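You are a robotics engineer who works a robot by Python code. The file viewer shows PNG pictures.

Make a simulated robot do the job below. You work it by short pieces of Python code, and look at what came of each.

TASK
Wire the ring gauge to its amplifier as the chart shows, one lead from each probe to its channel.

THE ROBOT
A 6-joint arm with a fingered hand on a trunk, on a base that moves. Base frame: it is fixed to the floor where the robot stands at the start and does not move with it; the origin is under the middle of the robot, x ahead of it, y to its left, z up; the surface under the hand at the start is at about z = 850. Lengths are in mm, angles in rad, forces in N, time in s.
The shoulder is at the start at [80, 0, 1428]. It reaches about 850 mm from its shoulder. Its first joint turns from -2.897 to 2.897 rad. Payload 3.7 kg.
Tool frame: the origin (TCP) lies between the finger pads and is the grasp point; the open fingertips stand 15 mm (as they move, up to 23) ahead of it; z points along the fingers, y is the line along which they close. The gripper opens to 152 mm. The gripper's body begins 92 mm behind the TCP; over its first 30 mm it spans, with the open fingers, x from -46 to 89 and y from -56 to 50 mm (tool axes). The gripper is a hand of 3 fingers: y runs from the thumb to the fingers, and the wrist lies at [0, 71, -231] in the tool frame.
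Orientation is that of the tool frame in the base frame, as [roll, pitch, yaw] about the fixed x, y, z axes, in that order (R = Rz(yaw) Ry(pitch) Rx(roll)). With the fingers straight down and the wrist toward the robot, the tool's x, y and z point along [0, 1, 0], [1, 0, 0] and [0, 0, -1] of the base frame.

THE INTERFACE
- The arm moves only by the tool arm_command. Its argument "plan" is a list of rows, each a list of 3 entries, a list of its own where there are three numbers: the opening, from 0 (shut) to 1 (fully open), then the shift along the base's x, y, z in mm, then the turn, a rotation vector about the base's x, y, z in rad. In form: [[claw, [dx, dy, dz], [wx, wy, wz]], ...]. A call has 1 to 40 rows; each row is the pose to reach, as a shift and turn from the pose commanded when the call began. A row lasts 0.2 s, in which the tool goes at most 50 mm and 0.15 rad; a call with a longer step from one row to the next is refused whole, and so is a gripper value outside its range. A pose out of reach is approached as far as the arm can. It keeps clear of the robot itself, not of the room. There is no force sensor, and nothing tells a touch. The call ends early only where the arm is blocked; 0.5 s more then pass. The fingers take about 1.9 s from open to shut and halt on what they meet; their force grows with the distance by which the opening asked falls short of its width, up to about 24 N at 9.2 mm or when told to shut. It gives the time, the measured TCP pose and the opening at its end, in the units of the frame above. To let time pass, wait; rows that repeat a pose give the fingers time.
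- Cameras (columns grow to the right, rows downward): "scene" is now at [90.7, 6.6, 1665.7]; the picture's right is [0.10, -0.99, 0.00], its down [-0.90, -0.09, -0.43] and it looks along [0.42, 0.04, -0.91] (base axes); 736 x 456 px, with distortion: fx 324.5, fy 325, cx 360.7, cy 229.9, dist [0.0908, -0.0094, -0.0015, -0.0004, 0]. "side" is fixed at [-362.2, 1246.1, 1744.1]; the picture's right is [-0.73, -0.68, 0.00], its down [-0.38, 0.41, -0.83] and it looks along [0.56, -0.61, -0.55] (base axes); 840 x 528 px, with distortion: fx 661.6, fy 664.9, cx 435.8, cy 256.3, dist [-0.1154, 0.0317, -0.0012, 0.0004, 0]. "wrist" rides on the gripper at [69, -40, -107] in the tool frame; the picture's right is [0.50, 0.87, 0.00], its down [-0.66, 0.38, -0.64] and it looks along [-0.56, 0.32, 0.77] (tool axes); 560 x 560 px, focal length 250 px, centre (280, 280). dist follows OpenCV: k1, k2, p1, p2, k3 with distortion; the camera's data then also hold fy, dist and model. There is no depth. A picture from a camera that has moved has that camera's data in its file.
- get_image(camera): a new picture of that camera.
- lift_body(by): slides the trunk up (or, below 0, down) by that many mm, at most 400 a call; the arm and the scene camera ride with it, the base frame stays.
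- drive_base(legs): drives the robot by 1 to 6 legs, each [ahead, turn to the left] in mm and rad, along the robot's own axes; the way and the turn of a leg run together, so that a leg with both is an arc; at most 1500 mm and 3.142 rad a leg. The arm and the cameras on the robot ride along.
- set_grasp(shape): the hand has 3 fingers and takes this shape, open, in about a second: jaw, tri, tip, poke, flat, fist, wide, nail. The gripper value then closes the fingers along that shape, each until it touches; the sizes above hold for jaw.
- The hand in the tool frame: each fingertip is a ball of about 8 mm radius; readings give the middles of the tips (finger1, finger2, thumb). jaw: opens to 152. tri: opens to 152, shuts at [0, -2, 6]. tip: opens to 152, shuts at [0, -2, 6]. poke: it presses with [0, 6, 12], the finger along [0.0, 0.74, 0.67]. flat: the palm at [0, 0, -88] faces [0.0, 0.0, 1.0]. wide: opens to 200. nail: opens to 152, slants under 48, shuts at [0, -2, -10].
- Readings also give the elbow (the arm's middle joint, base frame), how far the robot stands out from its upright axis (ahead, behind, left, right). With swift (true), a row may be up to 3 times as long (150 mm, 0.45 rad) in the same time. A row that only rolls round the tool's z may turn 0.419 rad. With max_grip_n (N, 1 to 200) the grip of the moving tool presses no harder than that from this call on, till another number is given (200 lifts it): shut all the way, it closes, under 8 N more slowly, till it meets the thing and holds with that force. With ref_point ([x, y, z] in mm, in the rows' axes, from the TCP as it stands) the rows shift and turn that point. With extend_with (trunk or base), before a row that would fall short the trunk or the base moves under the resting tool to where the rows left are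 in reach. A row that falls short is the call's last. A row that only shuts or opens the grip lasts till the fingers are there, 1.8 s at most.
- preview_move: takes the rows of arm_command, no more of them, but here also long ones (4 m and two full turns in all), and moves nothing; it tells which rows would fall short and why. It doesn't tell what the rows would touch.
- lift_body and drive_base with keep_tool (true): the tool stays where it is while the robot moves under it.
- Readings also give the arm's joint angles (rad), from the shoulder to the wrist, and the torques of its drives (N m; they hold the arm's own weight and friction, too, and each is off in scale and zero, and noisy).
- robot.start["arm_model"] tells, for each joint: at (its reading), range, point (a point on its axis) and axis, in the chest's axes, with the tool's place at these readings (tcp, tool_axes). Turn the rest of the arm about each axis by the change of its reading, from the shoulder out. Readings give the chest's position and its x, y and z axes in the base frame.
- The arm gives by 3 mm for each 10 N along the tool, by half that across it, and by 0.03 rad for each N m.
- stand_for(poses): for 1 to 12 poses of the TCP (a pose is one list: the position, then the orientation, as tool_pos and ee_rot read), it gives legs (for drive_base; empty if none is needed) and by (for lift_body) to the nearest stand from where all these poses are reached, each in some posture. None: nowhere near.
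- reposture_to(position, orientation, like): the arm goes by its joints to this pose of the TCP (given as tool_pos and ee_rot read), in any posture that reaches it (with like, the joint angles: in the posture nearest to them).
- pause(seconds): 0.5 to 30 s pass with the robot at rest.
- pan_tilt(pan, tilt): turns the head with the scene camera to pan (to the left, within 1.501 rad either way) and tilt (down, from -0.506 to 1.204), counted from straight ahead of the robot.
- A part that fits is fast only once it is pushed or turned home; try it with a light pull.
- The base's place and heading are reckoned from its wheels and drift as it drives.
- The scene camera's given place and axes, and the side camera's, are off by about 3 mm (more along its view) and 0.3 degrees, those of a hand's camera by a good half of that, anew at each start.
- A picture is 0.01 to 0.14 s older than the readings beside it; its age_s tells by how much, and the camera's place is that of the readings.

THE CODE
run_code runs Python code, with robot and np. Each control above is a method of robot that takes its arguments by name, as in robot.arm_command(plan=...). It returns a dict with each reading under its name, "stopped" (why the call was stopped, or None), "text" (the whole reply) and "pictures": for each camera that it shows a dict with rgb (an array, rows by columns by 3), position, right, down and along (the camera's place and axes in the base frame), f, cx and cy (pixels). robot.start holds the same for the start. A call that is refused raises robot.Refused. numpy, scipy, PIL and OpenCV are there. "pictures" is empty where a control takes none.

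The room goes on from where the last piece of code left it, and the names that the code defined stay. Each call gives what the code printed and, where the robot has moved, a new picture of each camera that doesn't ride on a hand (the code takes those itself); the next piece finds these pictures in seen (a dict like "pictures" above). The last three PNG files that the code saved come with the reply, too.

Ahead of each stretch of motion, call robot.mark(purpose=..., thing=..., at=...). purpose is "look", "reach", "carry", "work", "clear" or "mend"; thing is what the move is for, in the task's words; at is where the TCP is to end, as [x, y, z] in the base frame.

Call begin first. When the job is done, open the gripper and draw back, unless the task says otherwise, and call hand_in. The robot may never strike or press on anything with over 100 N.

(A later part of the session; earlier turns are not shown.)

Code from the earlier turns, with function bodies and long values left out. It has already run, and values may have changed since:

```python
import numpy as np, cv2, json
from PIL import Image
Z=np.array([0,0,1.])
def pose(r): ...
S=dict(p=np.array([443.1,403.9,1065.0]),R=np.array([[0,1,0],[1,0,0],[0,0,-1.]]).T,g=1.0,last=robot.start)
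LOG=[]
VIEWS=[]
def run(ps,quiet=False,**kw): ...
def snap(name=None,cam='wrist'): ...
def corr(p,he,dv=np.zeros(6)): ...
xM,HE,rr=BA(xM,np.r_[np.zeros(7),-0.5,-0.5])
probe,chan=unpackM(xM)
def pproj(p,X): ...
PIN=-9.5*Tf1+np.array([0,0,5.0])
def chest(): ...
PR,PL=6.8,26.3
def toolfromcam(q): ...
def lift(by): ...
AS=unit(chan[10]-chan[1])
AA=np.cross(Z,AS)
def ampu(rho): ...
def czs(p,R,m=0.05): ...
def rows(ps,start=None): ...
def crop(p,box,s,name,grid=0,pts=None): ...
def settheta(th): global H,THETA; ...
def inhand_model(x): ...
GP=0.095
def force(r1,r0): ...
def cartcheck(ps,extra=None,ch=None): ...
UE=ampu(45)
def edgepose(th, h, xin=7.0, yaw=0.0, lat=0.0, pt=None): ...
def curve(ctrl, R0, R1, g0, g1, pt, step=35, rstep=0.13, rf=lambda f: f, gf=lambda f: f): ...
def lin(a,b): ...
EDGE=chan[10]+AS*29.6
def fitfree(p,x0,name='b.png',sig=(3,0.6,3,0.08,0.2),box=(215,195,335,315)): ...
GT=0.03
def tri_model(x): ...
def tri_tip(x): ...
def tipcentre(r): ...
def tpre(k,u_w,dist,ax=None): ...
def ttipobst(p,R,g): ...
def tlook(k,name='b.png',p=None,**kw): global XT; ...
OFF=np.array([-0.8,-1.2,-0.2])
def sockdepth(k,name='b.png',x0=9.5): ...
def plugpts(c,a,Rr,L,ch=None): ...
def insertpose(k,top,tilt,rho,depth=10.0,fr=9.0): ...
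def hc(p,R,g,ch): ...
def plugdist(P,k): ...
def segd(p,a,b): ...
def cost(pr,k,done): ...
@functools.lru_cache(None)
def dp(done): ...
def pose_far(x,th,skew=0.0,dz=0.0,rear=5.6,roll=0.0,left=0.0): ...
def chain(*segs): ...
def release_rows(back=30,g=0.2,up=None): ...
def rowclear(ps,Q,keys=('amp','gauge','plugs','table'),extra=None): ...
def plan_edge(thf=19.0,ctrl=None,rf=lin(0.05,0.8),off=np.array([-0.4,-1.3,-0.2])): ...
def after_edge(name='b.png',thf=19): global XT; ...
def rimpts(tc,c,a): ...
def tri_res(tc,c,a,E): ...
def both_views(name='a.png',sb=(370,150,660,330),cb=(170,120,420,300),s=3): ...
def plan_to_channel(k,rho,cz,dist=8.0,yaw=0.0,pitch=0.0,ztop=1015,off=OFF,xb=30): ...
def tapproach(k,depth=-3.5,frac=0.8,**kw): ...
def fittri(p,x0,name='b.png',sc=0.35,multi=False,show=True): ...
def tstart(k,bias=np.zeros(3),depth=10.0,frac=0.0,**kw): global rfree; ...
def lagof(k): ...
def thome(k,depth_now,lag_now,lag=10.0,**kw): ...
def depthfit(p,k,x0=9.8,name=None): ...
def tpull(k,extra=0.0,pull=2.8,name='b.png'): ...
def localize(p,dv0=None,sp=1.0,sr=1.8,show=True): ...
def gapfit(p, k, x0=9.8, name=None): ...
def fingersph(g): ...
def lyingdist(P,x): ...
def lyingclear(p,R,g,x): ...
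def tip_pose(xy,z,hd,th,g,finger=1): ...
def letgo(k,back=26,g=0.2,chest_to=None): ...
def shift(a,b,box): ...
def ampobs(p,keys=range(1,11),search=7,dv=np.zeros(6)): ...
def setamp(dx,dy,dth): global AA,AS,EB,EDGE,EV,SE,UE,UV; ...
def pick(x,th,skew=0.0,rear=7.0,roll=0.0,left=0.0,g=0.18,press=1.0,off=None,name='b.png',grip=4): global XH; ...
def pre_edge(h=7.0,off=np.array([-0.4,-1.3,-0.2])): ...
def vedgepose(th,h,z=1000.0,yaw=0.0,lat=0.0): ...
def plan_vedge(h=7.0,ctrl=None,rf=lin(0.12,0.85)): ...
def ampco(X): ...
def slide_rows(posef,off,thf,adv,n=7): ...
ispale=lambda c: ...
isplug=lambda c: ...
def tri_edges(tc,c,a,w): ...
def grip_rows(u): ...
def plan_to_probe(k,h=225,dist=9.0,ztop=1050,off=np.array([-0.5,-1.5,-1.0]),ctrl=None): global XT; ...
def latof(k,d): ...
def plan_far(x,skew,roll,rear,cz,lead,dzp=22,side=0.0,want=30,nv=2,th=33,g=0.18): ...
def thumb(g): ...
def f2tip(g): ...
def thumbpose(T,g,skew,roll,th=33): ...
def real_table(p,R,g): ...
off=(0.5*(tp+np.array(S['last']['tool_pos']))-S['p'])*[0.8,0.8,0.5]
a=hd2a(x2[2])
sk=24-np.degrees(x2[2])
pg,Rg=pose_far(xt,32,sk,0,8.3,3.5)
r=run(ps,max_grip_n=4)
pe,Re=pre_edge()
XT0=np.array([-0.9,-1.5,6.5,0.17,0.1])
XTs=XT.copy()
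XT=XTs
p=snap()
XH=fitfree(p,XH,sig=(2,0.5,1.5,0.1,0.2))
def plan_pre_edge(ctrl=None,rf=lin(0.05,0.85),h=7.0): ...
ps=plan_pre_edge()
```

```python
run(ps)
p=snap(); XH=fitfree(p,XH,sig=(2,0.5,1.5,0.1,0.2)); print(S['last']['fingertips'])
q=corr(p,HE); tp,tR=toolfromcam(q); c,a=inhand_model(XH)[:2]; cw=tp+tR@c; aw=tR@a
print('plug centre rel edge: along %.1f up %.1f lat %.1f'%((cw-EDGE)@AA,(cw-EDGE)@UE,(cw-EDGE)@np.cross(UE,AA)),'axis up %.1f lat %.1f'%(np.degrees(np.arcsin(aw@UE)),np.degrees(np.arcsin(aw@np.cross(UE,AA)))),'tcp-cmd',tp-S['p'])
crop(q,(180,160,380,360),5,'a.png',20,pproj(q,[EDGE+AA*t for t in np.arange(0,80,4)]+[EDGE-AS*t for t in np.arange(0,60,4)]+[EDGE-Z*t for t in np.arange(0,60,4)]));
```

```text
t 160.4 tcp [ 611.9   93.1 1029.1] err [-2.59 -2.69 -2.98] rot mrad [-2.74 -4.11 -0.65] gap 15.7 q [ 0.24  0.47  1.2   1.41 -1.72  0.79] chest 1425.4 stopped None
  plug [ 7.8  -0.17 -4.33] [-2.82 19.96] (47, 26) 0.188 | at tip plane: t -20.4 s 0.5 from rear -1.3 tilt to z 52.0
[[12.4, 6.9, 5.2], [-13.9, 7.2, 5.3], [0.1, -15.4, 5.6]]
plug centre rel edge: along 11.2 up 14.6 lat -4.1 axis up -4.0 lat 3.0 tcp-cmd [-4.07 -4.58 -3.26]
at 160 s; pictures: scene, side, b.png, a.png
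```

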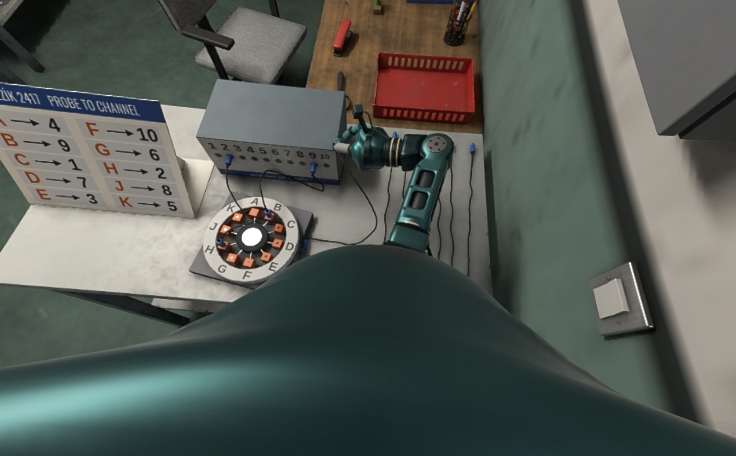

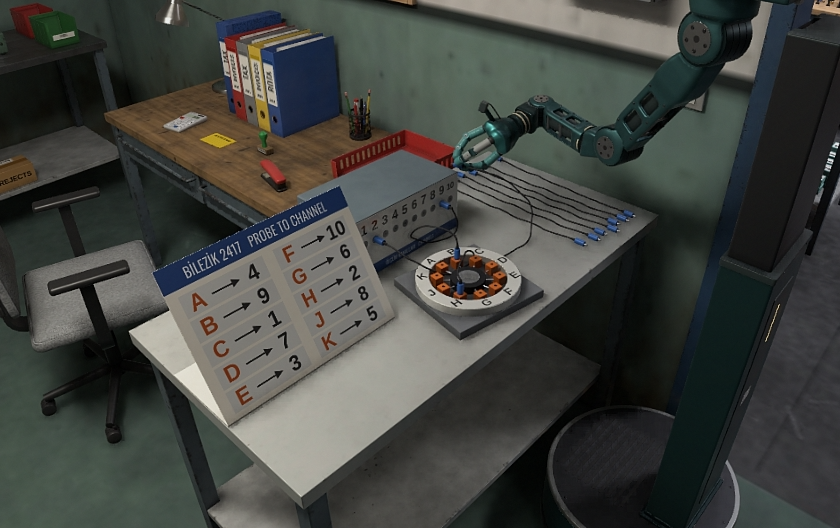

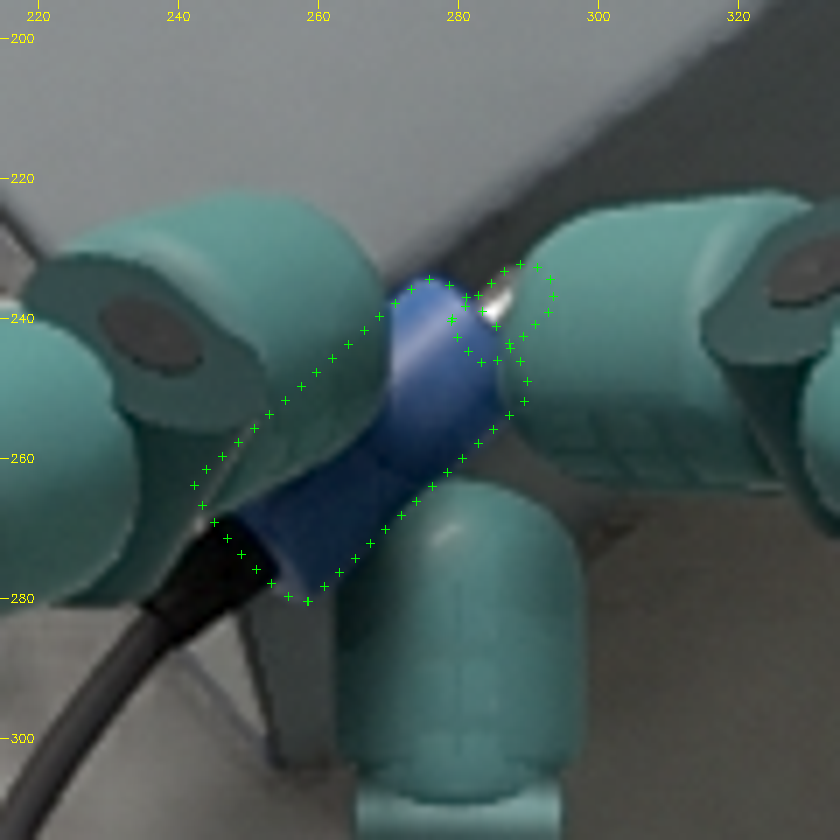

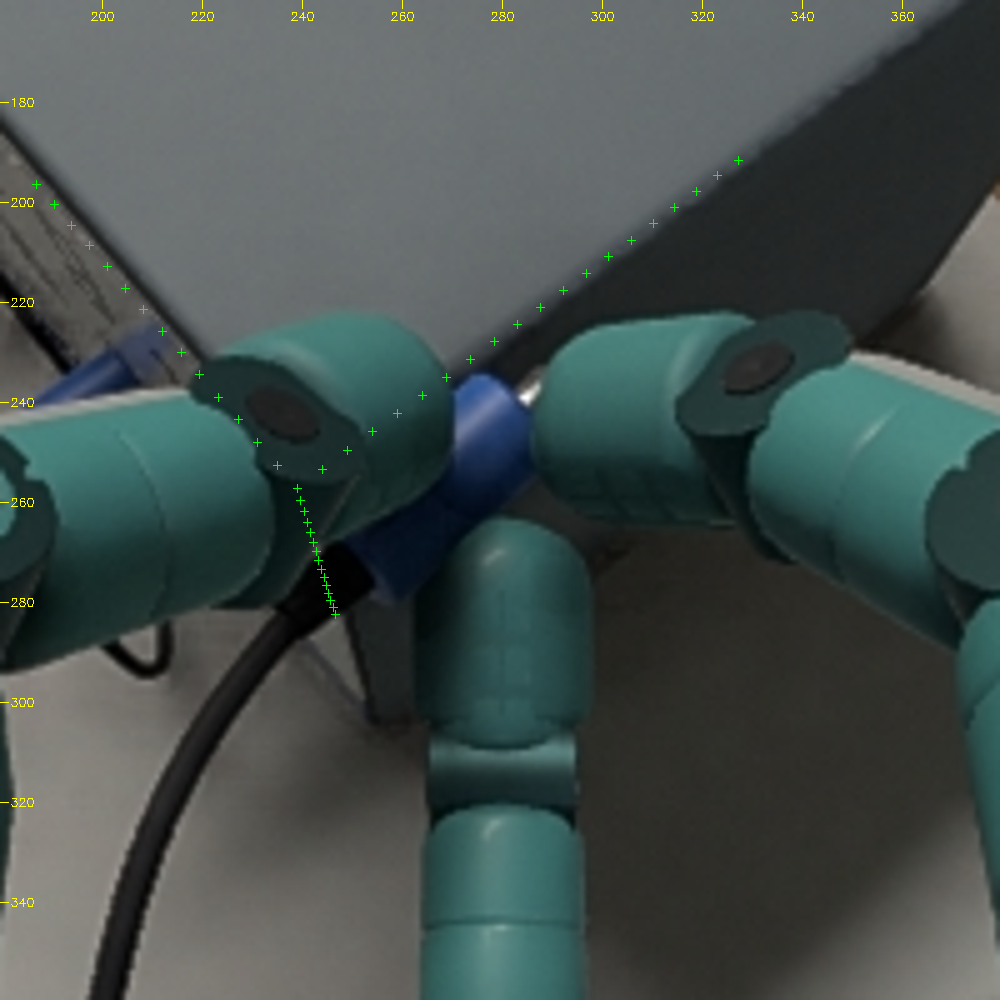

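```python
def inplug():
    pt=XH[4]; return XH[0]*np.cos(pt)+XH[2]*np.sin(pt), XH[0]*np.sin(pt)-XH[2]*np.cos(pt)
def slide2(posef,off,thf,adv,n=7):
    al,up=inplug(); th0=THETA+np.degrees(XH[4]); yw=XH[3]; hc_=6.8+up; out=[]
    hs=[hc_+2.0]+list(np.linspace(hc_-0.8,-1.8,n-1)); fs=[0.03]+list(np.linspace(0.12,1,n-1))
    for i,(f,h) in enumerate(zip(fs,hs)):
        pp,RR=posef(th0+(thf-th0)*f,h,adv*f,yw*(1-0.6*f)); out.append((pp-off,RR,GP if i<2 else 0.06))
    return out
al,up=inplug(); rear=PL/2-al; print(al,up,rear)
off=np.array([-3.3,-4.2,-3.1])
ps=slide2(lambda th,h,ad,yw: edgepose(th,h,xin=rear+3.0+ad,yaw=yw),off,17,2.5,n=9)
print(np.round([p_-S['p'] for p_,_,_ in ps],1))
Q=cartcheck(ps)
robot.mark(purpose='work',thing='seat the plug of lead E-3 in the three fingers on the amplifier edge',at=ps[-1][0].tolist())
run(ps[:1]); r=run(ps[1:],max_grip_n=2.3)
after_edge(thf=17)
```

```text
5.853537800997765 6.731871412715494 7.296462199002235
[[  2.9   6.6  -1.3]
 [  2.6   8.4  -3.1]
 [  2.1   9.7  -4.4]
 [  1.6  11.   -5.8]
 [  1.1  12.4  -7.2]
 [  0.6  13.8  -8.7]
 [  0.1  15.2 -10.1]
 [ -0.4  16.7 -11.7]
 [ -0.9  18.2 -13.2]]
rows 9 min clearance {'amp': (-4, 8), 'plugs': (71, 8)}
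  path (617, 102, 1030) (616, 105, 1027) (615, 108, 1024) (614, 110, 1021) (613, 114, 1018)
  q range [ 0.01  0.09  1.3   1.41 -1.59  0.27] [ 0.2   0.41  1.47  1.63 -0.91  0.82]
t 161.3 tcp [ 613.9   99.6 1028. ] err [-3.48 -2.83 -2.81] rot mrad [1.85 1.68 0.95] gap 16.0 q [ 0.21  0.4   1.3   1.41 -1.59  0.82] chest 1425.4 stopped None
t 163.4 tcp [ 610.8  111.  1019.8] err [-2.78 -3.04  0.94] rot mrad [ 3.41 -5.48 -0.72] gap 16.0 q [ 0.02  0.08  1.45  1.64 -0.92  0.27] chest 1424.7 stopped None
[[10.1, 6.2, 5.6], [-11.5, 6.6, 4.7], [0.1, -16.7, 7.8]]
  tripod centre [-2.49 -5.84] (tips [-0.82 -2.76] ) from rear 10.4 tilt to f1 19.5 side -4.1 tip [ 3.85 -0.14 28.44] [51, 18, 16] mad 0.19 score 71 rim res 0.01
at 164 s; pictures: scene, side, b.png
```

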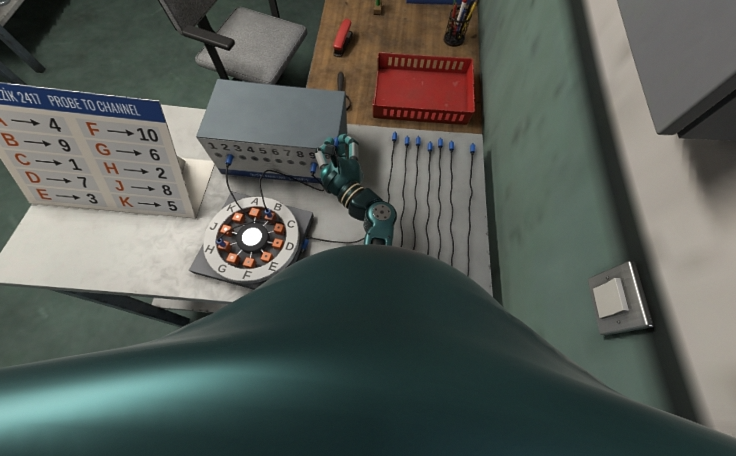

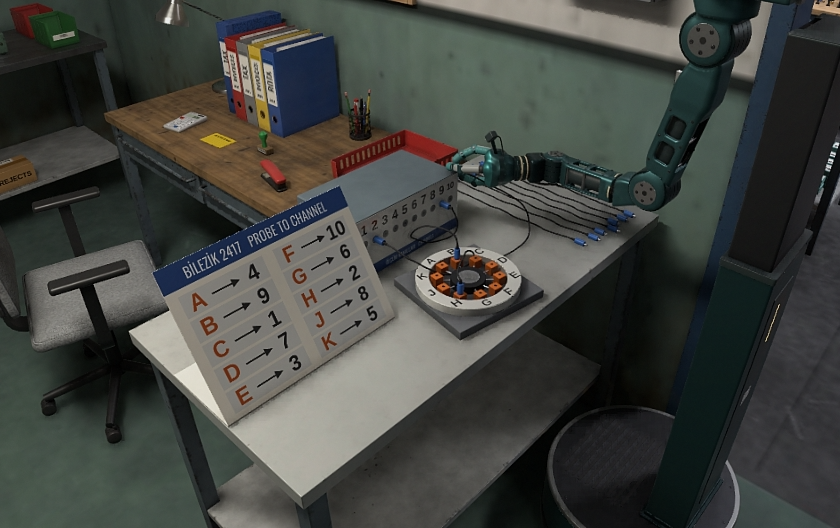

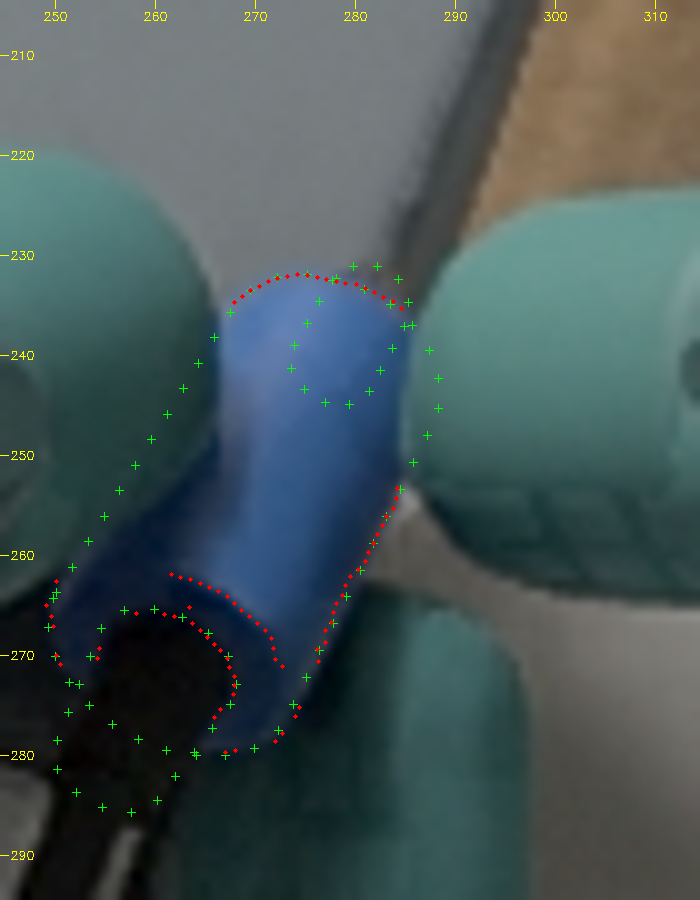

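```python
p=VIEWS[-1]; q=corr(p,HE); tp,tR=toolfromcam(q); r=S['last']; LT=np.cross(UE,AA)
rel=lambda w:np.round([(w-EDGE)@AA,(w-EDGE)@UE,(w-EDGE)@LT],1)
cc,a=tri_model(XT); print('plug',rel(tp+tR@cc),'axis',np.round([tR@a@AA,tR@a@UE,tR@a@LT],3))
for f in r['fingertips']: print(rel(tp+tR@np.array(f)))
print('tcp-cmd',tp-S['p'],'force',force(r,LOG[-2]))
crop(q,(220,190,340,310),8,'a.png',20,pproj(q,[EDGE+AA*t for t in np.arange(0,200,8)]));
```

```text
plug [16.9  5.3  7.5] axis [ 1.    0.05 -0.05]
[19.6 21.1  3.5]
[13.7  3.6 -7.7]
[15.7  1.3 18.4]
tcp-cmd [-3.21 -3.42  1.42] force [-4.79 -0.46 -4.24]
at 164 s; pictures: a.png
```

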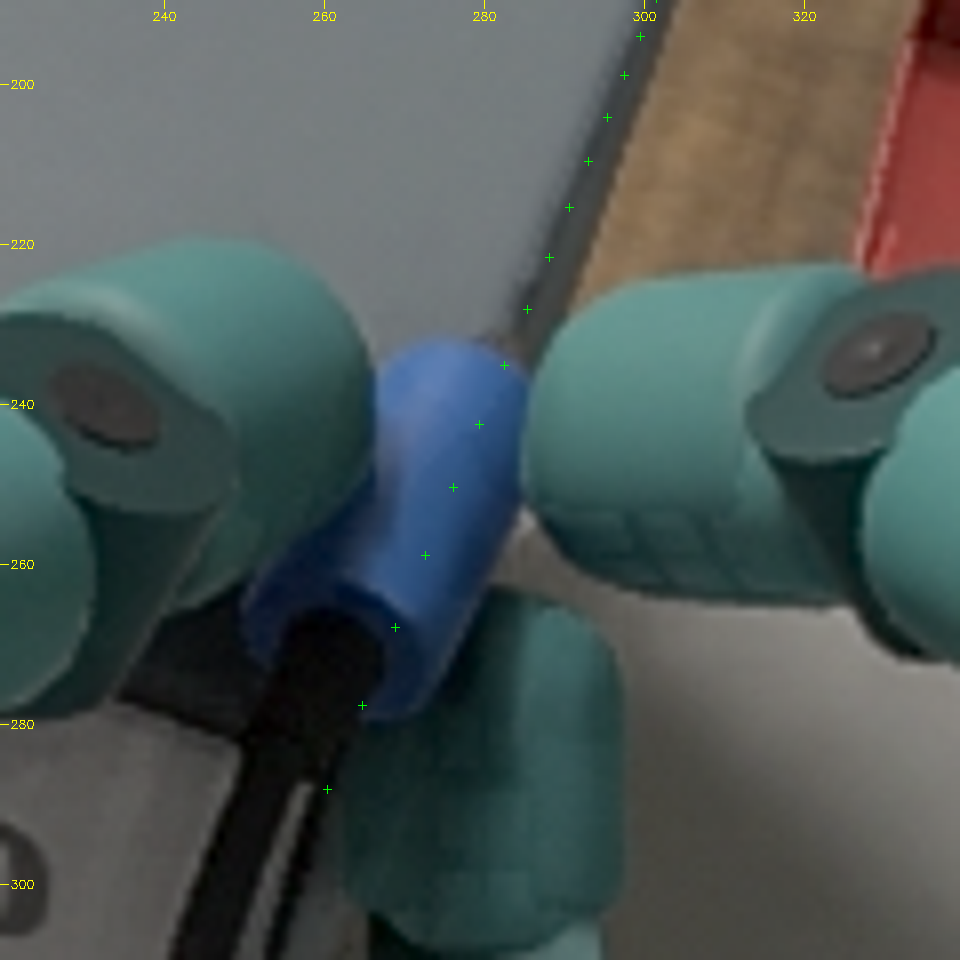

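```python
p0,R0=S['p'].copy(),S['R'].copy()
r=run([(p0+[0,-1.2,-0.8],R0,0.06),(p0+[0,-1.5,-2.0],R0,0.06)],max_grip_n=1.3)
def edgestate(E=None,U=None,A=None,name='b.png'):
    global XT
    E=EDGE if E is None else E; U=UE if U is None else U; A=AA if A is None else A
    p=snap(); XT=fittri(p,XT,name=name,sc=1.0,multi=True); q=corr(p,HE); tp,tR=toolfromcam(q); r=S['last']; LT=np.cross(U,A)
    rel=lambda w:np.round([(w-E)@A,(w-E)@U,(w-E)@LT],1)
    cc,a=tri_model(XT); print('  plug',rel(tp+tR@cc),'tips',[rel(tp+tR@np.array(f)).tolist() for f in r['fingertips']],'tcp-cmd',tp-S['p'],r['fingertips'])
edgestate()
```

```text
t 164.2 tcp [ 611.   111.1 1020.6] err [-2.58 -1.44  3.74] rot mrad [ 7.67 -9.68 -0.75] gap 13.6 q [ 0.02  0.08  1.45  1.65 -0.92  0.26] chest 1424.6 stopped None
  tripod centre [-1.64 -6.46] (tips [-0.16 -3.49] ) from rear 10.2 tilt to f1 19.4 side -4.0 tip [ 4.7  -0.77 28.65] [45, 28, 17] mad 0.19 score 77 rim res 0.06
  plug [16.2  6.6  7.8] tips [[18.5, 22.6, 2.4], [12.4, 4.5, -7.5], [13.5, 2.1, 18.6]] tcp-cmd [-4.18 -3.05  3.56] [[10.3, 6.8, 5.2], [-11.2, 5.8, 4.4], [0.2, -17.7, 6.7]]
at 164 s; pictures: scene, side, b.png
```

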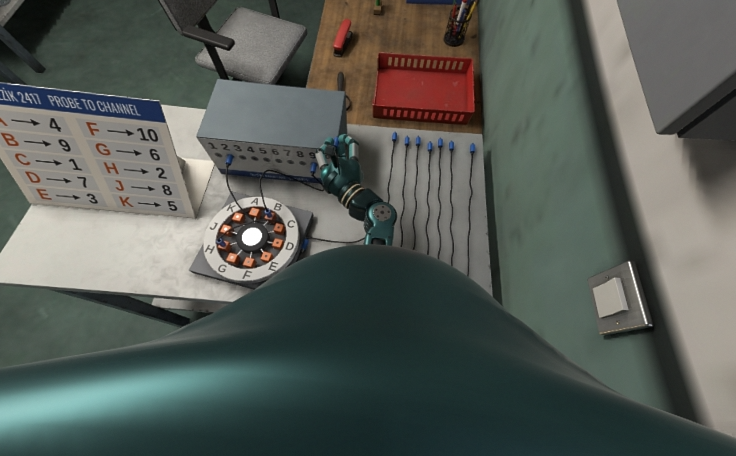

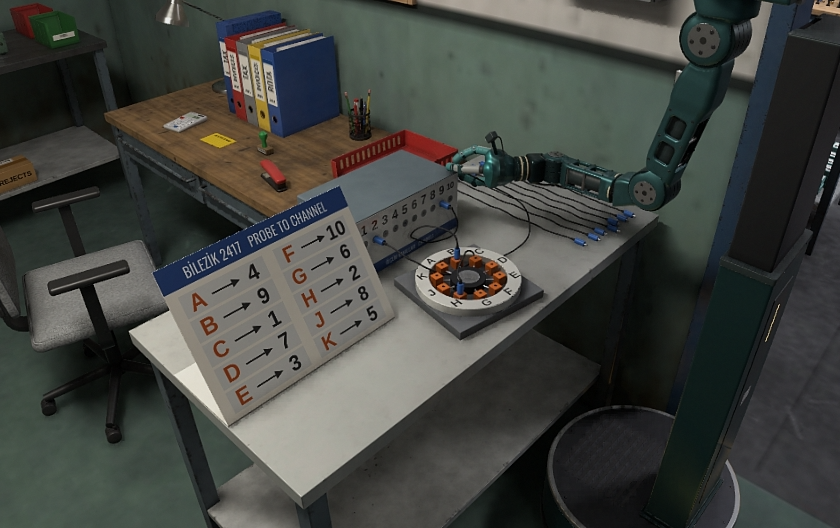

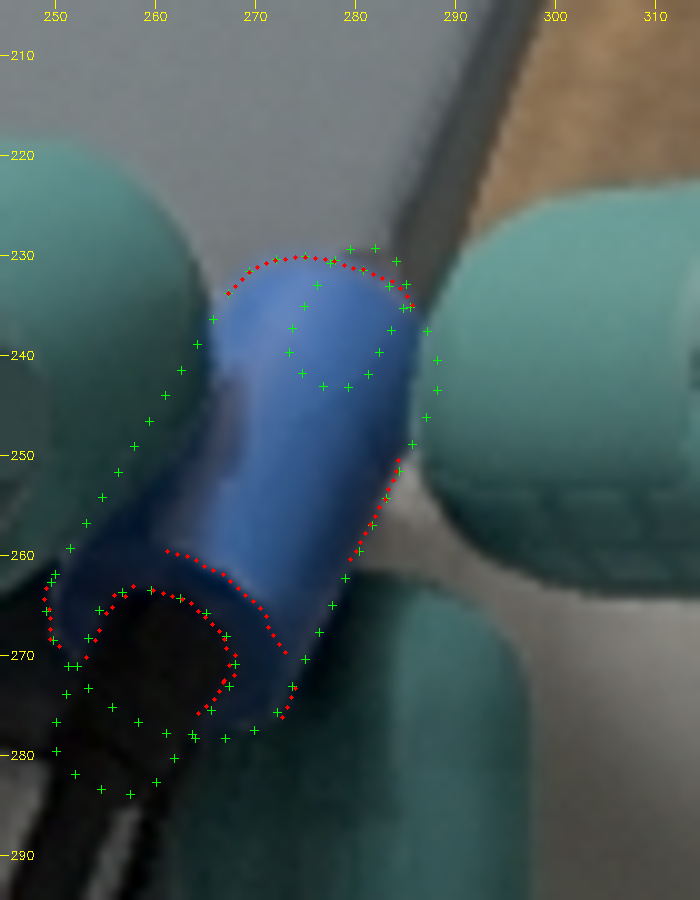

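```python
print(LOG[-1]['text']); print(LOG[-2]['text'][:600]); print(force(LOG[-1],LOG[-2]))
print(robot.preview_move(plan=rows([(S['p'],S['R'],0.06)]))['text'])
print([ (j['range']) for j in robot.start['arm_model']['joints']] if 'joints' in robot.start['arm_model'] else robot.start['arm_model'])
sd,sc=both_views(sb=(430,110,700,260),cb=(290,110,430,260),s=4)
```

```text
clock: 164.2
tool_pos: [611.0, 111.1, 1020.6]
ee_rot: [-2.152, -1.232, -0.789]
finger_gap: 13.6
shape: jaw
fingertips: [[10.3, 6.8, 5.2], [-11.2, 5.8, 4.4], [0.2, -17.7, 6.7]]
joint angles: [0.023, 0.082, 0.0, 1.445, 1.649, -0.918, 0.255]
joint torques: [0.07, 4.42, 1.08, 2.04, -0.2, 0.01, 0.67]
elbow: [139.2, -0.6, 1087.4]
joints allow a turn about the tool's z of: [1.047, -4.712]
trunk travel left (down, up): [-786.0, 54.0]
robot x, y, heading: [-1.6, -0.0, -0.003]
stands out: [630.0, 268.0, 304.0, 304.0]
chest position: [-1.3, 0.7, 1424.6]
chest axes: [[1.0, 0.0, 0.0012], [0.0, 1.0, 0.0003], [-0.0012, -0.0003, 1.0]]
head pan, tilt: [0.105, 1.131]
clock: 163.4
tool_pos: [610.8, 111.0, 1019.8]
ee_rot: [-2.17, -1.232, -0.772]
finger_gap: 16.0
shape: jaw
fingertips: [[10.1, 6.2, 5.6], [-11.5, 6.6, 4.7], [0.1, -16.7, 7.8]]
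joint angles: [0.023, 0.08, 0.0, 1.454, 1.641, -0.916, 0.267]
joint torques: [-1.13, 4.29, 0.85, 4.38, 0.01, -0.05, 0.56]
elbow: [140.3, -2.2, 1090.1]
joints allow a turn about the tool's z of: [1.047, -4.712]
trunk travel left (down, up): [-786.0, 54.0]
robot x, y, heading: [-1.6, -0.0, -0.003]
stands out: [630.0, 268.0, 304.0, 304.0]
chest position: [-1.5, -0.0, 1424.7]
chest axes: [[1.0, 0.0002, 0.0008], [-0.0002, 1.0,
[ 2.77 -0.17 -3.3 ]
every row is in reach
fingertips at the last pose, as now bent (base frame): [[620.0, 102.0, 1022.0], [614.0, 108.0, 1002.0], [615.0, 129.0, 1018.0]]
{'at': [-0.74979, 1.22958, 0.0, 0.28344, 0.50527, -2.0101, 0.85067], 'range': [[-2.86234, 2.86234], [-1.15192, 2.16421], [0.0, 0.0], [0.03491, 2.56563], [-2.86234, 2.86234], [-2.00713, 0.95993], [-3.00197, 3.00197]], 'point': [[80.0, -0.2, 98.3], [80.0, -0.2, 0.1], [150.6, 65.5, -34.2], [323.9, 227.0, -81.1], [383.6, 282.6, -120.9], [513.6, 403.6, -131.2], [468.6, 403.7, -184.8]], 'axis': [[0.0, 0.0001, -1.0], [0.6815, -0.7318, -0.0001], [0.0, 0.0, 0.0], [0.6815, -0.7318, -0.0001], [0.7306, 0.6804, -0.0577], [0.5759, -0.6594, -0.4833], [-0.6427, 0.0002, -0.7661]], 'slides': [False, False, False, False, False, False, False], 'tcp': [442.9, 403.7, -361.8], 'tool_axes': [[0.0001, 1.0, 0.0002], [1.0, -0.0001, 0.0001], [0.0001, 0.0002, -1.0]]}
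at 164 s; pictures: scene, side, a.png
```

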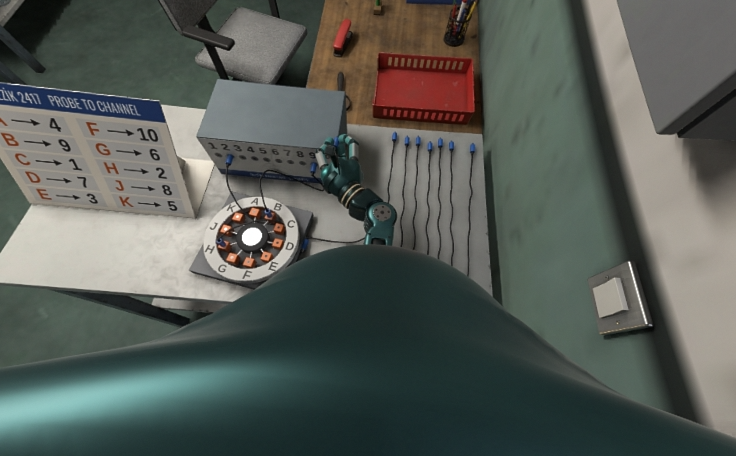

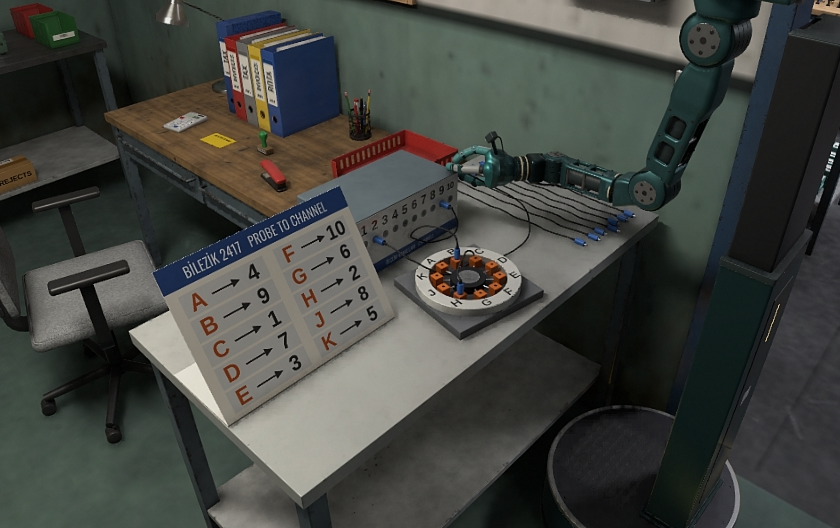

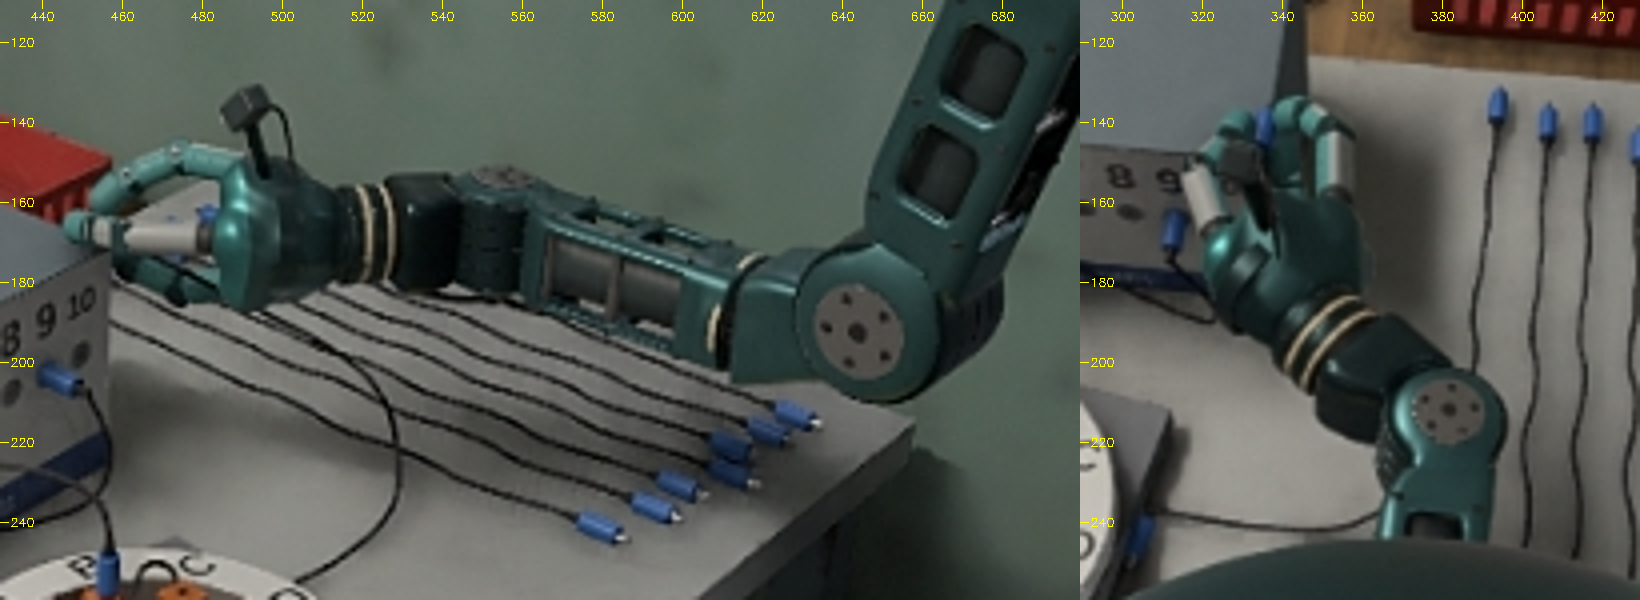

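```python
LT=np.cross(UE,AA)
for i,r in enumerate(LOG):
    p_,R_=pose(r)
    if np.linalg.norm(p_-[612,112,1018])<22:
        print(i,r['clock'],p_,'chest',r['chest position'][2],'th %.0f'%np.degrees(np.arcsin(-R_[:,2]@UE)),[ (p_+R_@np.array(f)-EDGE)[1:].round(1).tolist() for f in r['fingertips']],r['fingertips'],np.round(r['joint torques'],1))
```

```text
48 72.1 [ 608.9   96.2 1029. ] chest 1360.7 th 36 [[-27.1, 24.5], [-22.5, 2.1], [-2.8, 21.7]] [[12.4, 7.1, 4.9], [-13.9, 8.2, 6.8], [0.1, -16.0, 6.7]] [0.3 7.4 1.5 7.2 0.6 0.5 0.2]
49 73.4 [ 608.   104.4 1023.1] chest 1360.7 th 21 [[-20.6, 20.8], [-13.6, -3.1], [4.8, 16.1]] [[12.4, 7.1, 4.9], [-13.7, 6.9, 6.9], [0.1, -16.0, 6.7]] [-0.7  4.9  1.   5.1  0.3  0.   0.4]
50 74.2 [ 607.5  109.1 1016.2] chest 1360.7 th 13 [[-16.6, 16.2], [-9.7, -7.7], [8.7, 9.5]] [[13.4, 7.1, 5.6], [-12.0, 6.8, 5.8], [-0.1, -15.5, 6.5]] [-0.6  5.4  0.6  6.3  0.4  0.1  0.3]
64 96.3 [ 607.3  101.8 1019.9] chest 1437.4 th 19 [[-20.0, 15.2], [-17.3, -3.3], [1.7, 12.9]] [[7.1, 4.8, 1.7], [-11.5, 7.0, 4.1], [-0.5, -15.4, 5.7]] [-4.9  2.2  1.1  0.5 -0.4 -1.4  1. ]
65 97.3 [ 607.8  107.4 1015.4] chest 1438.0 th 19 [[-17.4, 14.5], [-11.3, -8.8], [7.9, 9.2]] [[12.7, 7.4, 4.5], [-12.1, 7.1, 5.7], [0.1, -16.2, 5.2]] [-1.4  5.8  1.8  5.1  0.4 -0.3  0.3]
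66 99.4 [ 613.2  107.6 1015.6] chest 1438.0 th 17 [[-17.7, 14.6], [-11.4, -8.0], [6.3, 8.6]] [[12.8, 7.9, 6.1], [-11.6, 7.1, 5.7], [0.0, -14.2, 6.1]] [-0.6  5.8  1.1  6.6  0.6 -0.1  0.2]
67 100.7 [ 613.4  110.1 1015.6] chest 1438.0 th 17 [[-13.9, 13.8], [-8.0, -6.2], [7.8, 8.4]] [[11.6, 6.8, 6.2], [-10.4, 5.6, 4.5], [-0.1, -13.3, 5.3]] [ 0.3  6.3  1.   6.7  0.6 -0.2  0.2]
96 160.4 [ 611.9   93.1 1029.1] chest 1425.4 th 56 [[-24.3, 23.3], [-26.1, 3.5], [-7.4, 22.3]] [[12.4, 6.9, 5.2], [-13.9, 7.2, 5.3], [0.1, -15.4, 5.6]] [ 0.   9.5  1.3  6.6  0.7 -0.   0.2]
97 161.3 [ 613.9   99.6 1028. ] chest 1425.4 th 51 [[-19.4, 22.4], [-19.0, 4.7], [-0.6, 21.3]] [[10.6, 5.9, 3.5], [-11.5, 6.6, 4.7], [0.1, -15.4, 5.6]] [ 0.1  9.3  0.9  5.8  1.  -0.   0.1]
98 163.4 [ 610.8  111.  1019.8] chest 1424.7 th 17 [[-12.0, 17.0], [-7.6, -3.3], [12.5, 13.4]] [[10.1, 6.2, 5.6], [-11.5, 6.6, 4.7], [0.1, -16.7, 7.8]] [-1.1  4.3  0.8  4.4  0.  -0.   0.6]
99 164.2 [ 611.   111.1 1020.6] chest 1424.6 th 17 [[-12.7, 17.9], [-6.8, -2.0], [13.2, 14.9]] [[10.3, 6.8, 5.2], [-11.2, 5.8, 4.4], [0.2, -17.7, 6.7]] [ 0.1  4.4  1.1  2.  -0.2  0.   0.7]
at 164 s; pictures: none, as the robot has not moved
```

```python
robot.mark(purpose='mend',thing='plug of lead E-3 caught on the top face: set it on the edge',at=[611,109,1015.5])
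R0=S['R'].copy(); x_=S['p'][0]
r=run([(np.array([x_,110.5,1023.5]),R0,0.06),(np.array([x_,107.3,1022.8]),R0,0.06),(np.array([x_,108.8,1020.3]),R0,0.06),(np.array([x_,110.4,1018.6]),R0,0.06),(np.array([x_,112.0,1017.2]),R0,0.06)],max_grip_n=2.0)
edgestate()
```

```text
t 165.6 tcp [ 610.2  108.9 1015.7] err [-3.38 -3.1  -1.5 ] rot mrad [ 5.45 -0.48 -0.39] gap 13.5 q [ 0.03  0.08  1.44  1.65 -0.92  0.26] chest 1425.4 stopped None
  tripod centre [ 0.1  -0.29] (tips [ 0.24 -0.47] ) from rear 8.8 tilt to f1 16.9 side 1.5 tip [ 7.09  2.96 30.3 ] [42, 30, 24] mad 0.14 score 87 rim res 0.05
  plug [20.7  7.5 -0.3] tips [[20.7, 21.0, -0.6], [16.0, 0.8, -12.8], [15.3, 0.1, 11.7]] tcp-cmd [-2.41 -2.97 -1.9 ] [[12.3, 6.9, 5.1], [-11.7, 7.1, 6.3], [-0.2, -14.6, 6.3]]
at 166 s; pictures: scene, side, b.png
```

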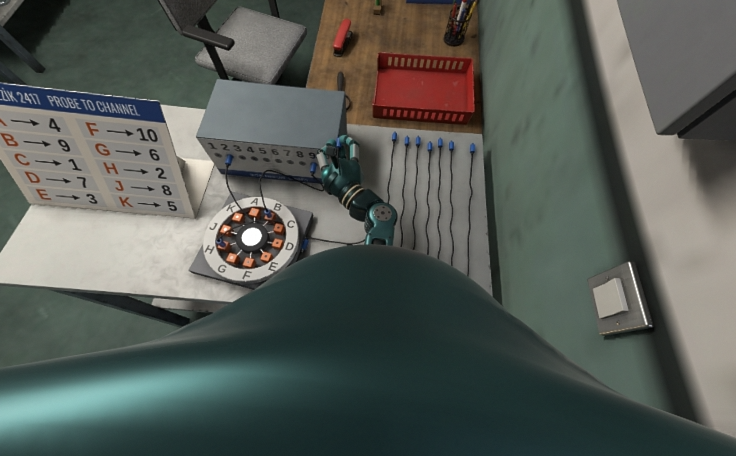

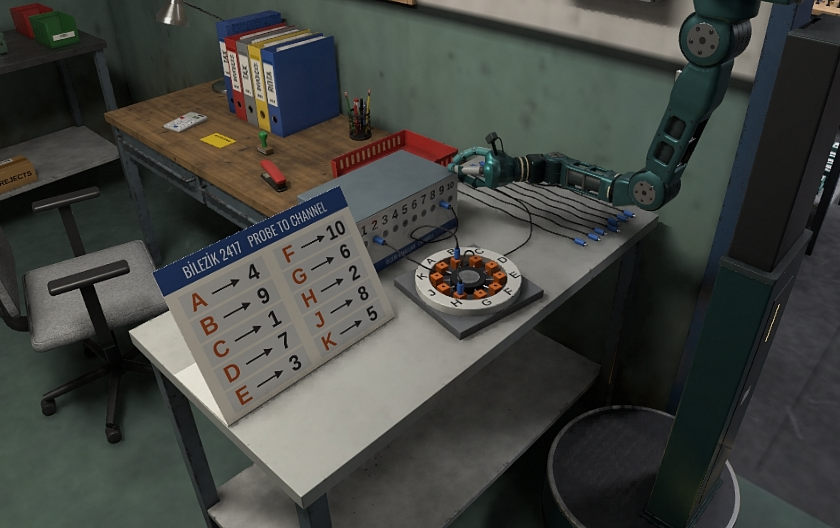

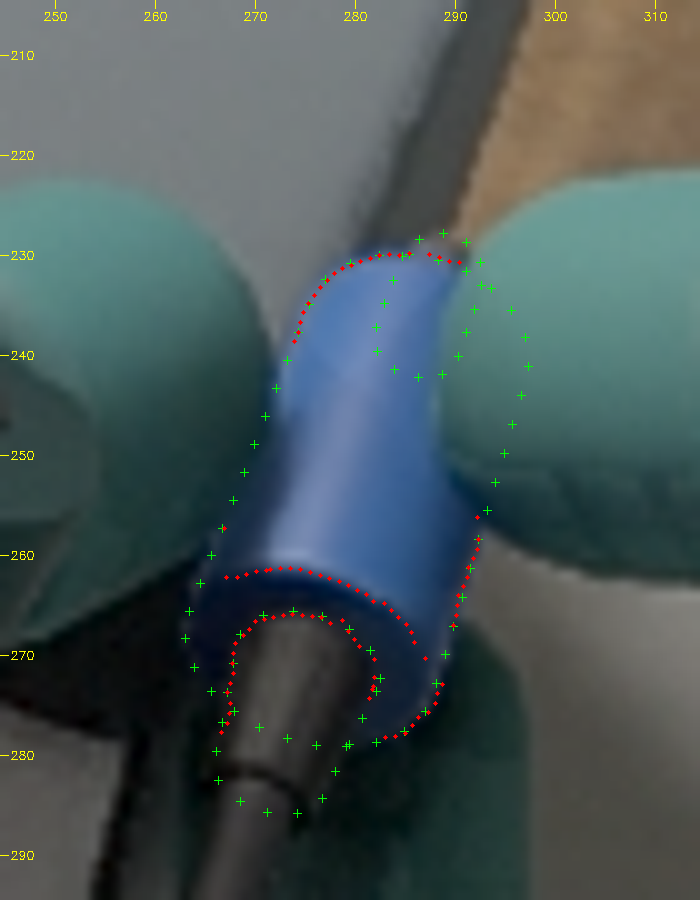

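```python
print(OFF)
def plan_chan(k,rho,cz=None,dist=8.0,ztop=1015,off=None,xb=30,relax=0.7):
    global XT
    g=grip_rows(UE); XT=XT*[0.4,0.4,1,relax,relax]
    pk,Rk=tpre(k,ampu(rho),dist); dz=0 if cz is None else chest()[2]-cz; pk=pk-off+Z*dz
    tt=tri_tip(XT)[0]; p0,R0=g[-1][0]-AA*3,S['R']; g[-1]=(p0,R0,GT); t0=p0+R0@tt; t1=pk+Rk@tt
    x_=chan[k][0]-xb
    ctrl=[t0,np.array([x_-25,t0[1]+5,ztop+15]),np.array([x_-15,t0[1]+0.3*(t1[1]-t0[1]),ztop]),np.array([x_,t1[1]-10,max(ztop,t1[2])+10]),t1+([-10,0,12] if dz<30 else [-8,-15,3]),t1]
    ps=g+curve(ctrl,R0,Rk,GT,GT,tt,step=42,rf=lin(0.12,0.8))
    Q=cartcheck(ps,ttipobst); rowclear(ps,Q,('amp','tip','plugs','chart','gauge'),ttipobst); print('  ',np.round(Q[:,4],2))
    return ps,dz
XTs=XT.copy()
ps,dz=plan_chan(3,-35,off=np.array([-1.5,-3.0,-3.0])); print(np.round([p_ for p_,_,_ in ps]))
```

```text
[-0.8 -1.2 -0.2]
rows 18 min clearance {'table': (49, 17), 'amp': (-1, 0), 'gauge': (16, 17), 'chart': (32, 17), 'plugs': (9, 17), 'tip': (6, 0)}
  path (613, 111, 1017) (613, 111, 1017) (588, 110, 1023) (547, 142, 1024) (535, 187, 1022) (533, 241, 1015) (537, 293, 1004) (544, 336, 989) (553, 367, 963)
  q range [-0.97 -0.12  0.68 -0.75 -0.93  0.27] [ 0.03  0.58  1.84  1.64 -0.63  1.74]
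   amp [-1, -1, 0, 2, 2, 26, 38, 46, 49, 50, 49, 47, 43, 40, 36, 32, 26, 19]
   tip [5, 6, 6, 11, 11, 15, 24, 30, 34, 35, 34, 33, 30, 27, 23, 20, 14, 6]
   plugs [72, 72, 73, 77, 76, 68, 63, 58, 56, 60, 68, 64, 66, 60, 49, 34, 15, 8]
   chart [99, 99, 99, 99, 99, 99, 99, 99, 99, 99, 99, 99, 99, 99, 93, 71, 47, 31]
   gauge [99, 99, 99, 99, 99, 99, 99, 99, 99, 99, 94, 89, 77, 65, 52, 39, 26, 15]
   [-0.91 -0.91 -0.91 -0.93 -0.92 -0.85 -0.78 -0.7  -0.64 -0.63 -0.66 -0.72 -0.78 -0.84 -0.88 -0.91 -0.86 -0.76]
[[ 614.  112. 1017.]
 [ 614.  111. 1018.]
 [ 614.  111. 1018.]
 [ 611.  108. 1021.]
 [ 588.  111. 1023.]
 [ 560.  126. 1025.]
 [ 548.  143. 1025.]
 [ 540.  164. 1024.]
 [ 535.  188. 1022.]
 [ 533.  214. 1019.]
 [ 533.  241. 1016.]
 [ 535.  268. 1011.]
 [ 537.  294. 1005.]
 [ 541.  317.  997.]
 [ 544.  336.  989.]
 [ 548.  352.  980.]
 [ 554.  368.  964.]
 [ 561.  373.  948.]]
at 166 s; pictures: none, as the robot has not moved
```

```python
robot.mark(purpose='carry',thing='plug of lead E-3 to channel 3',at=ps[-1][0].tolist())
run(ps,max_grip_n=18)
d,aw=tlook(3,multi=True); p=VIEWS[-1]
Image.fromarray(p['rgb']).resize((1120,1120),Image.BICUBIC).save('a.png')
```

```text
t 170.1 tcp [559.  370.3 947.5] err [-2.47 -2.91 -0.74] rot mrad [4.65 0.84 1.76] gap 11.0 q [-0.96  0.56  0.73 -0.73 -0.78  1.72] chest 1425.4 stopped None
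  loc [1] dv [-0.35 -1.1  -1.32  0.08  0.6  -0.52] maxres 0.03
  tripod centre [-0.39  0.32] (tips [-0.15  0.55] ) from rear 8.0 tilt to f1 17.0 side 1.6 tip [ 6.9   3.63 31.06] [32, 35, 0] mad 0.26 score 54 rim res 0.00
  tip-hole lateral [-0.    1.02  3.44] depth -10.07 tilt 5.0 deg [1.   0.06 0.06] | tcp-cmd [-4.24 -3.04 -1.52]
at 170 s; pictures: scene, side, b.png, a.png
```

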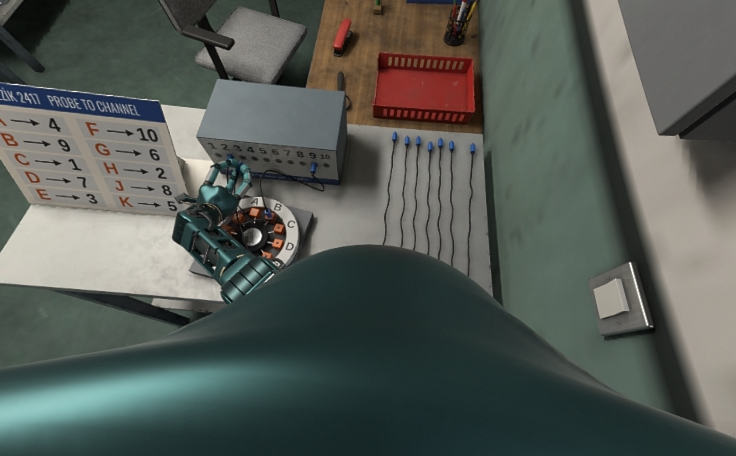

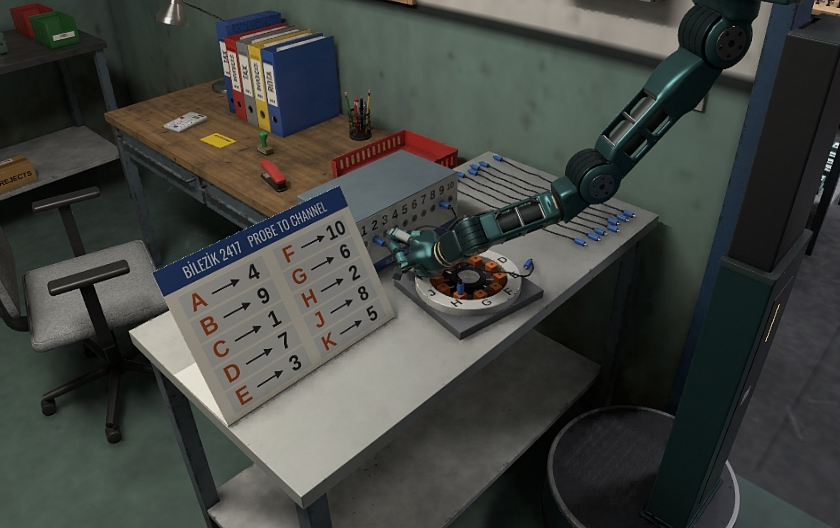

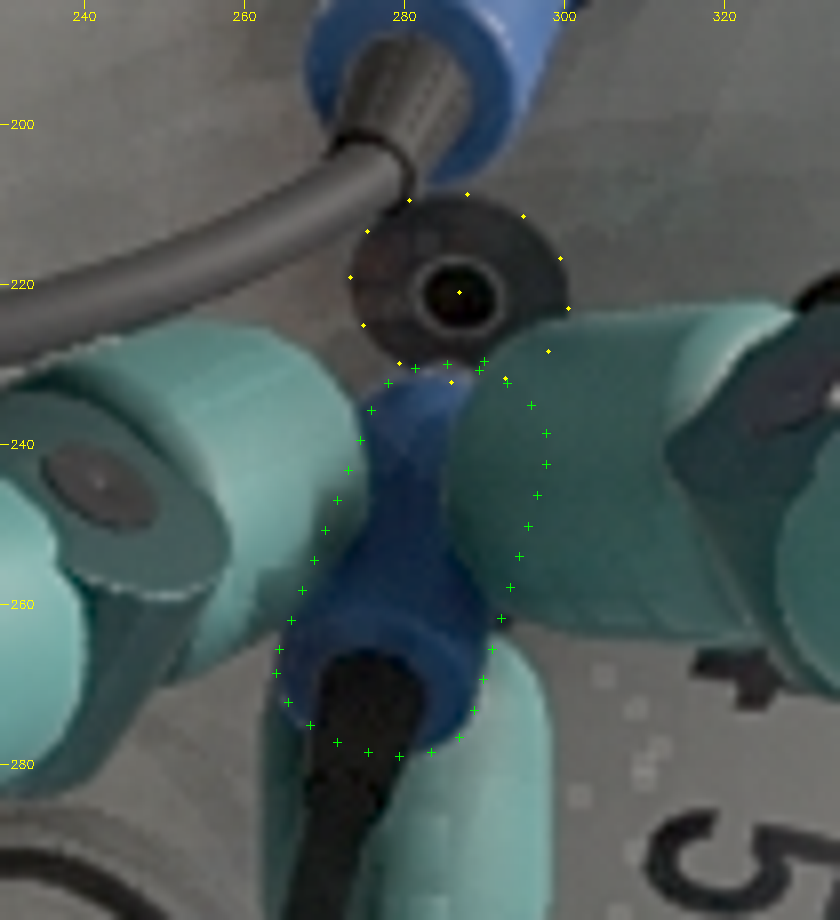

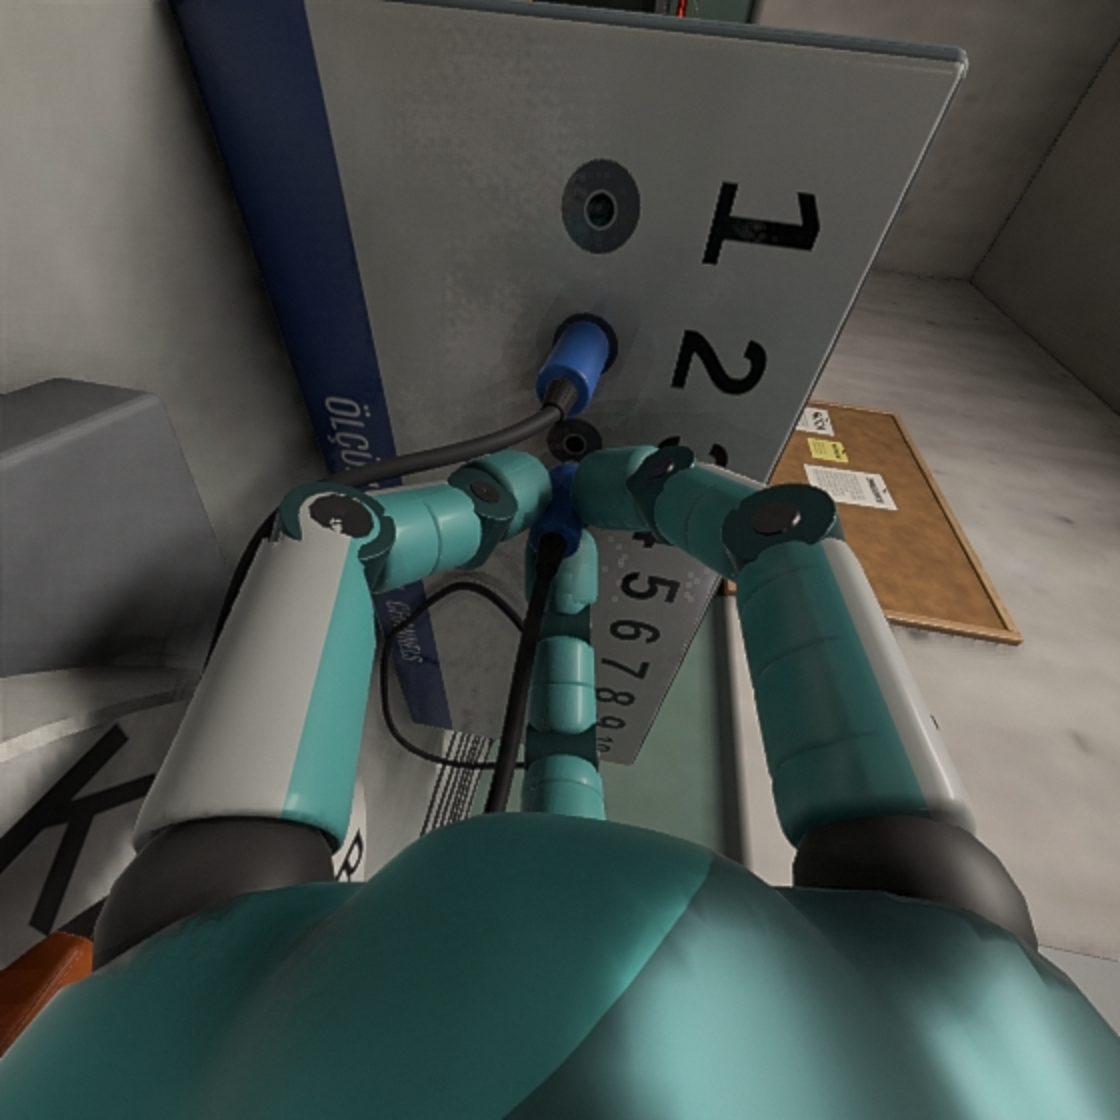

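```python
gapfit(p,2)
im=p['rgb'][205:295,245:315].astype(float); im=np.clip((im/255)**0.6*300,0,255).astype(np.uint8)
Image.fromarray(im).resize((840,1080),Image.BICUBIC).save('a.png')
im=p['rgb'][145:225,255:325].astype(float); im=np.clip((im/255)**0.6*300,0,255).astype(np.uint8)
Image.fromarray(im).resize((840,960),Image.BICUBIC).save('b.png')
```

```text
  disc edges 26 dv [ 1.1  -1.46 -1.51 -0.06  0.17 -0.06]
  socket 2 depth 9.42 tilt [-0.74  4.25] off [-0.05 -0.17] [110, 39, 22] mad 0.24
at 170 s; pictures: a.png, b.png
```

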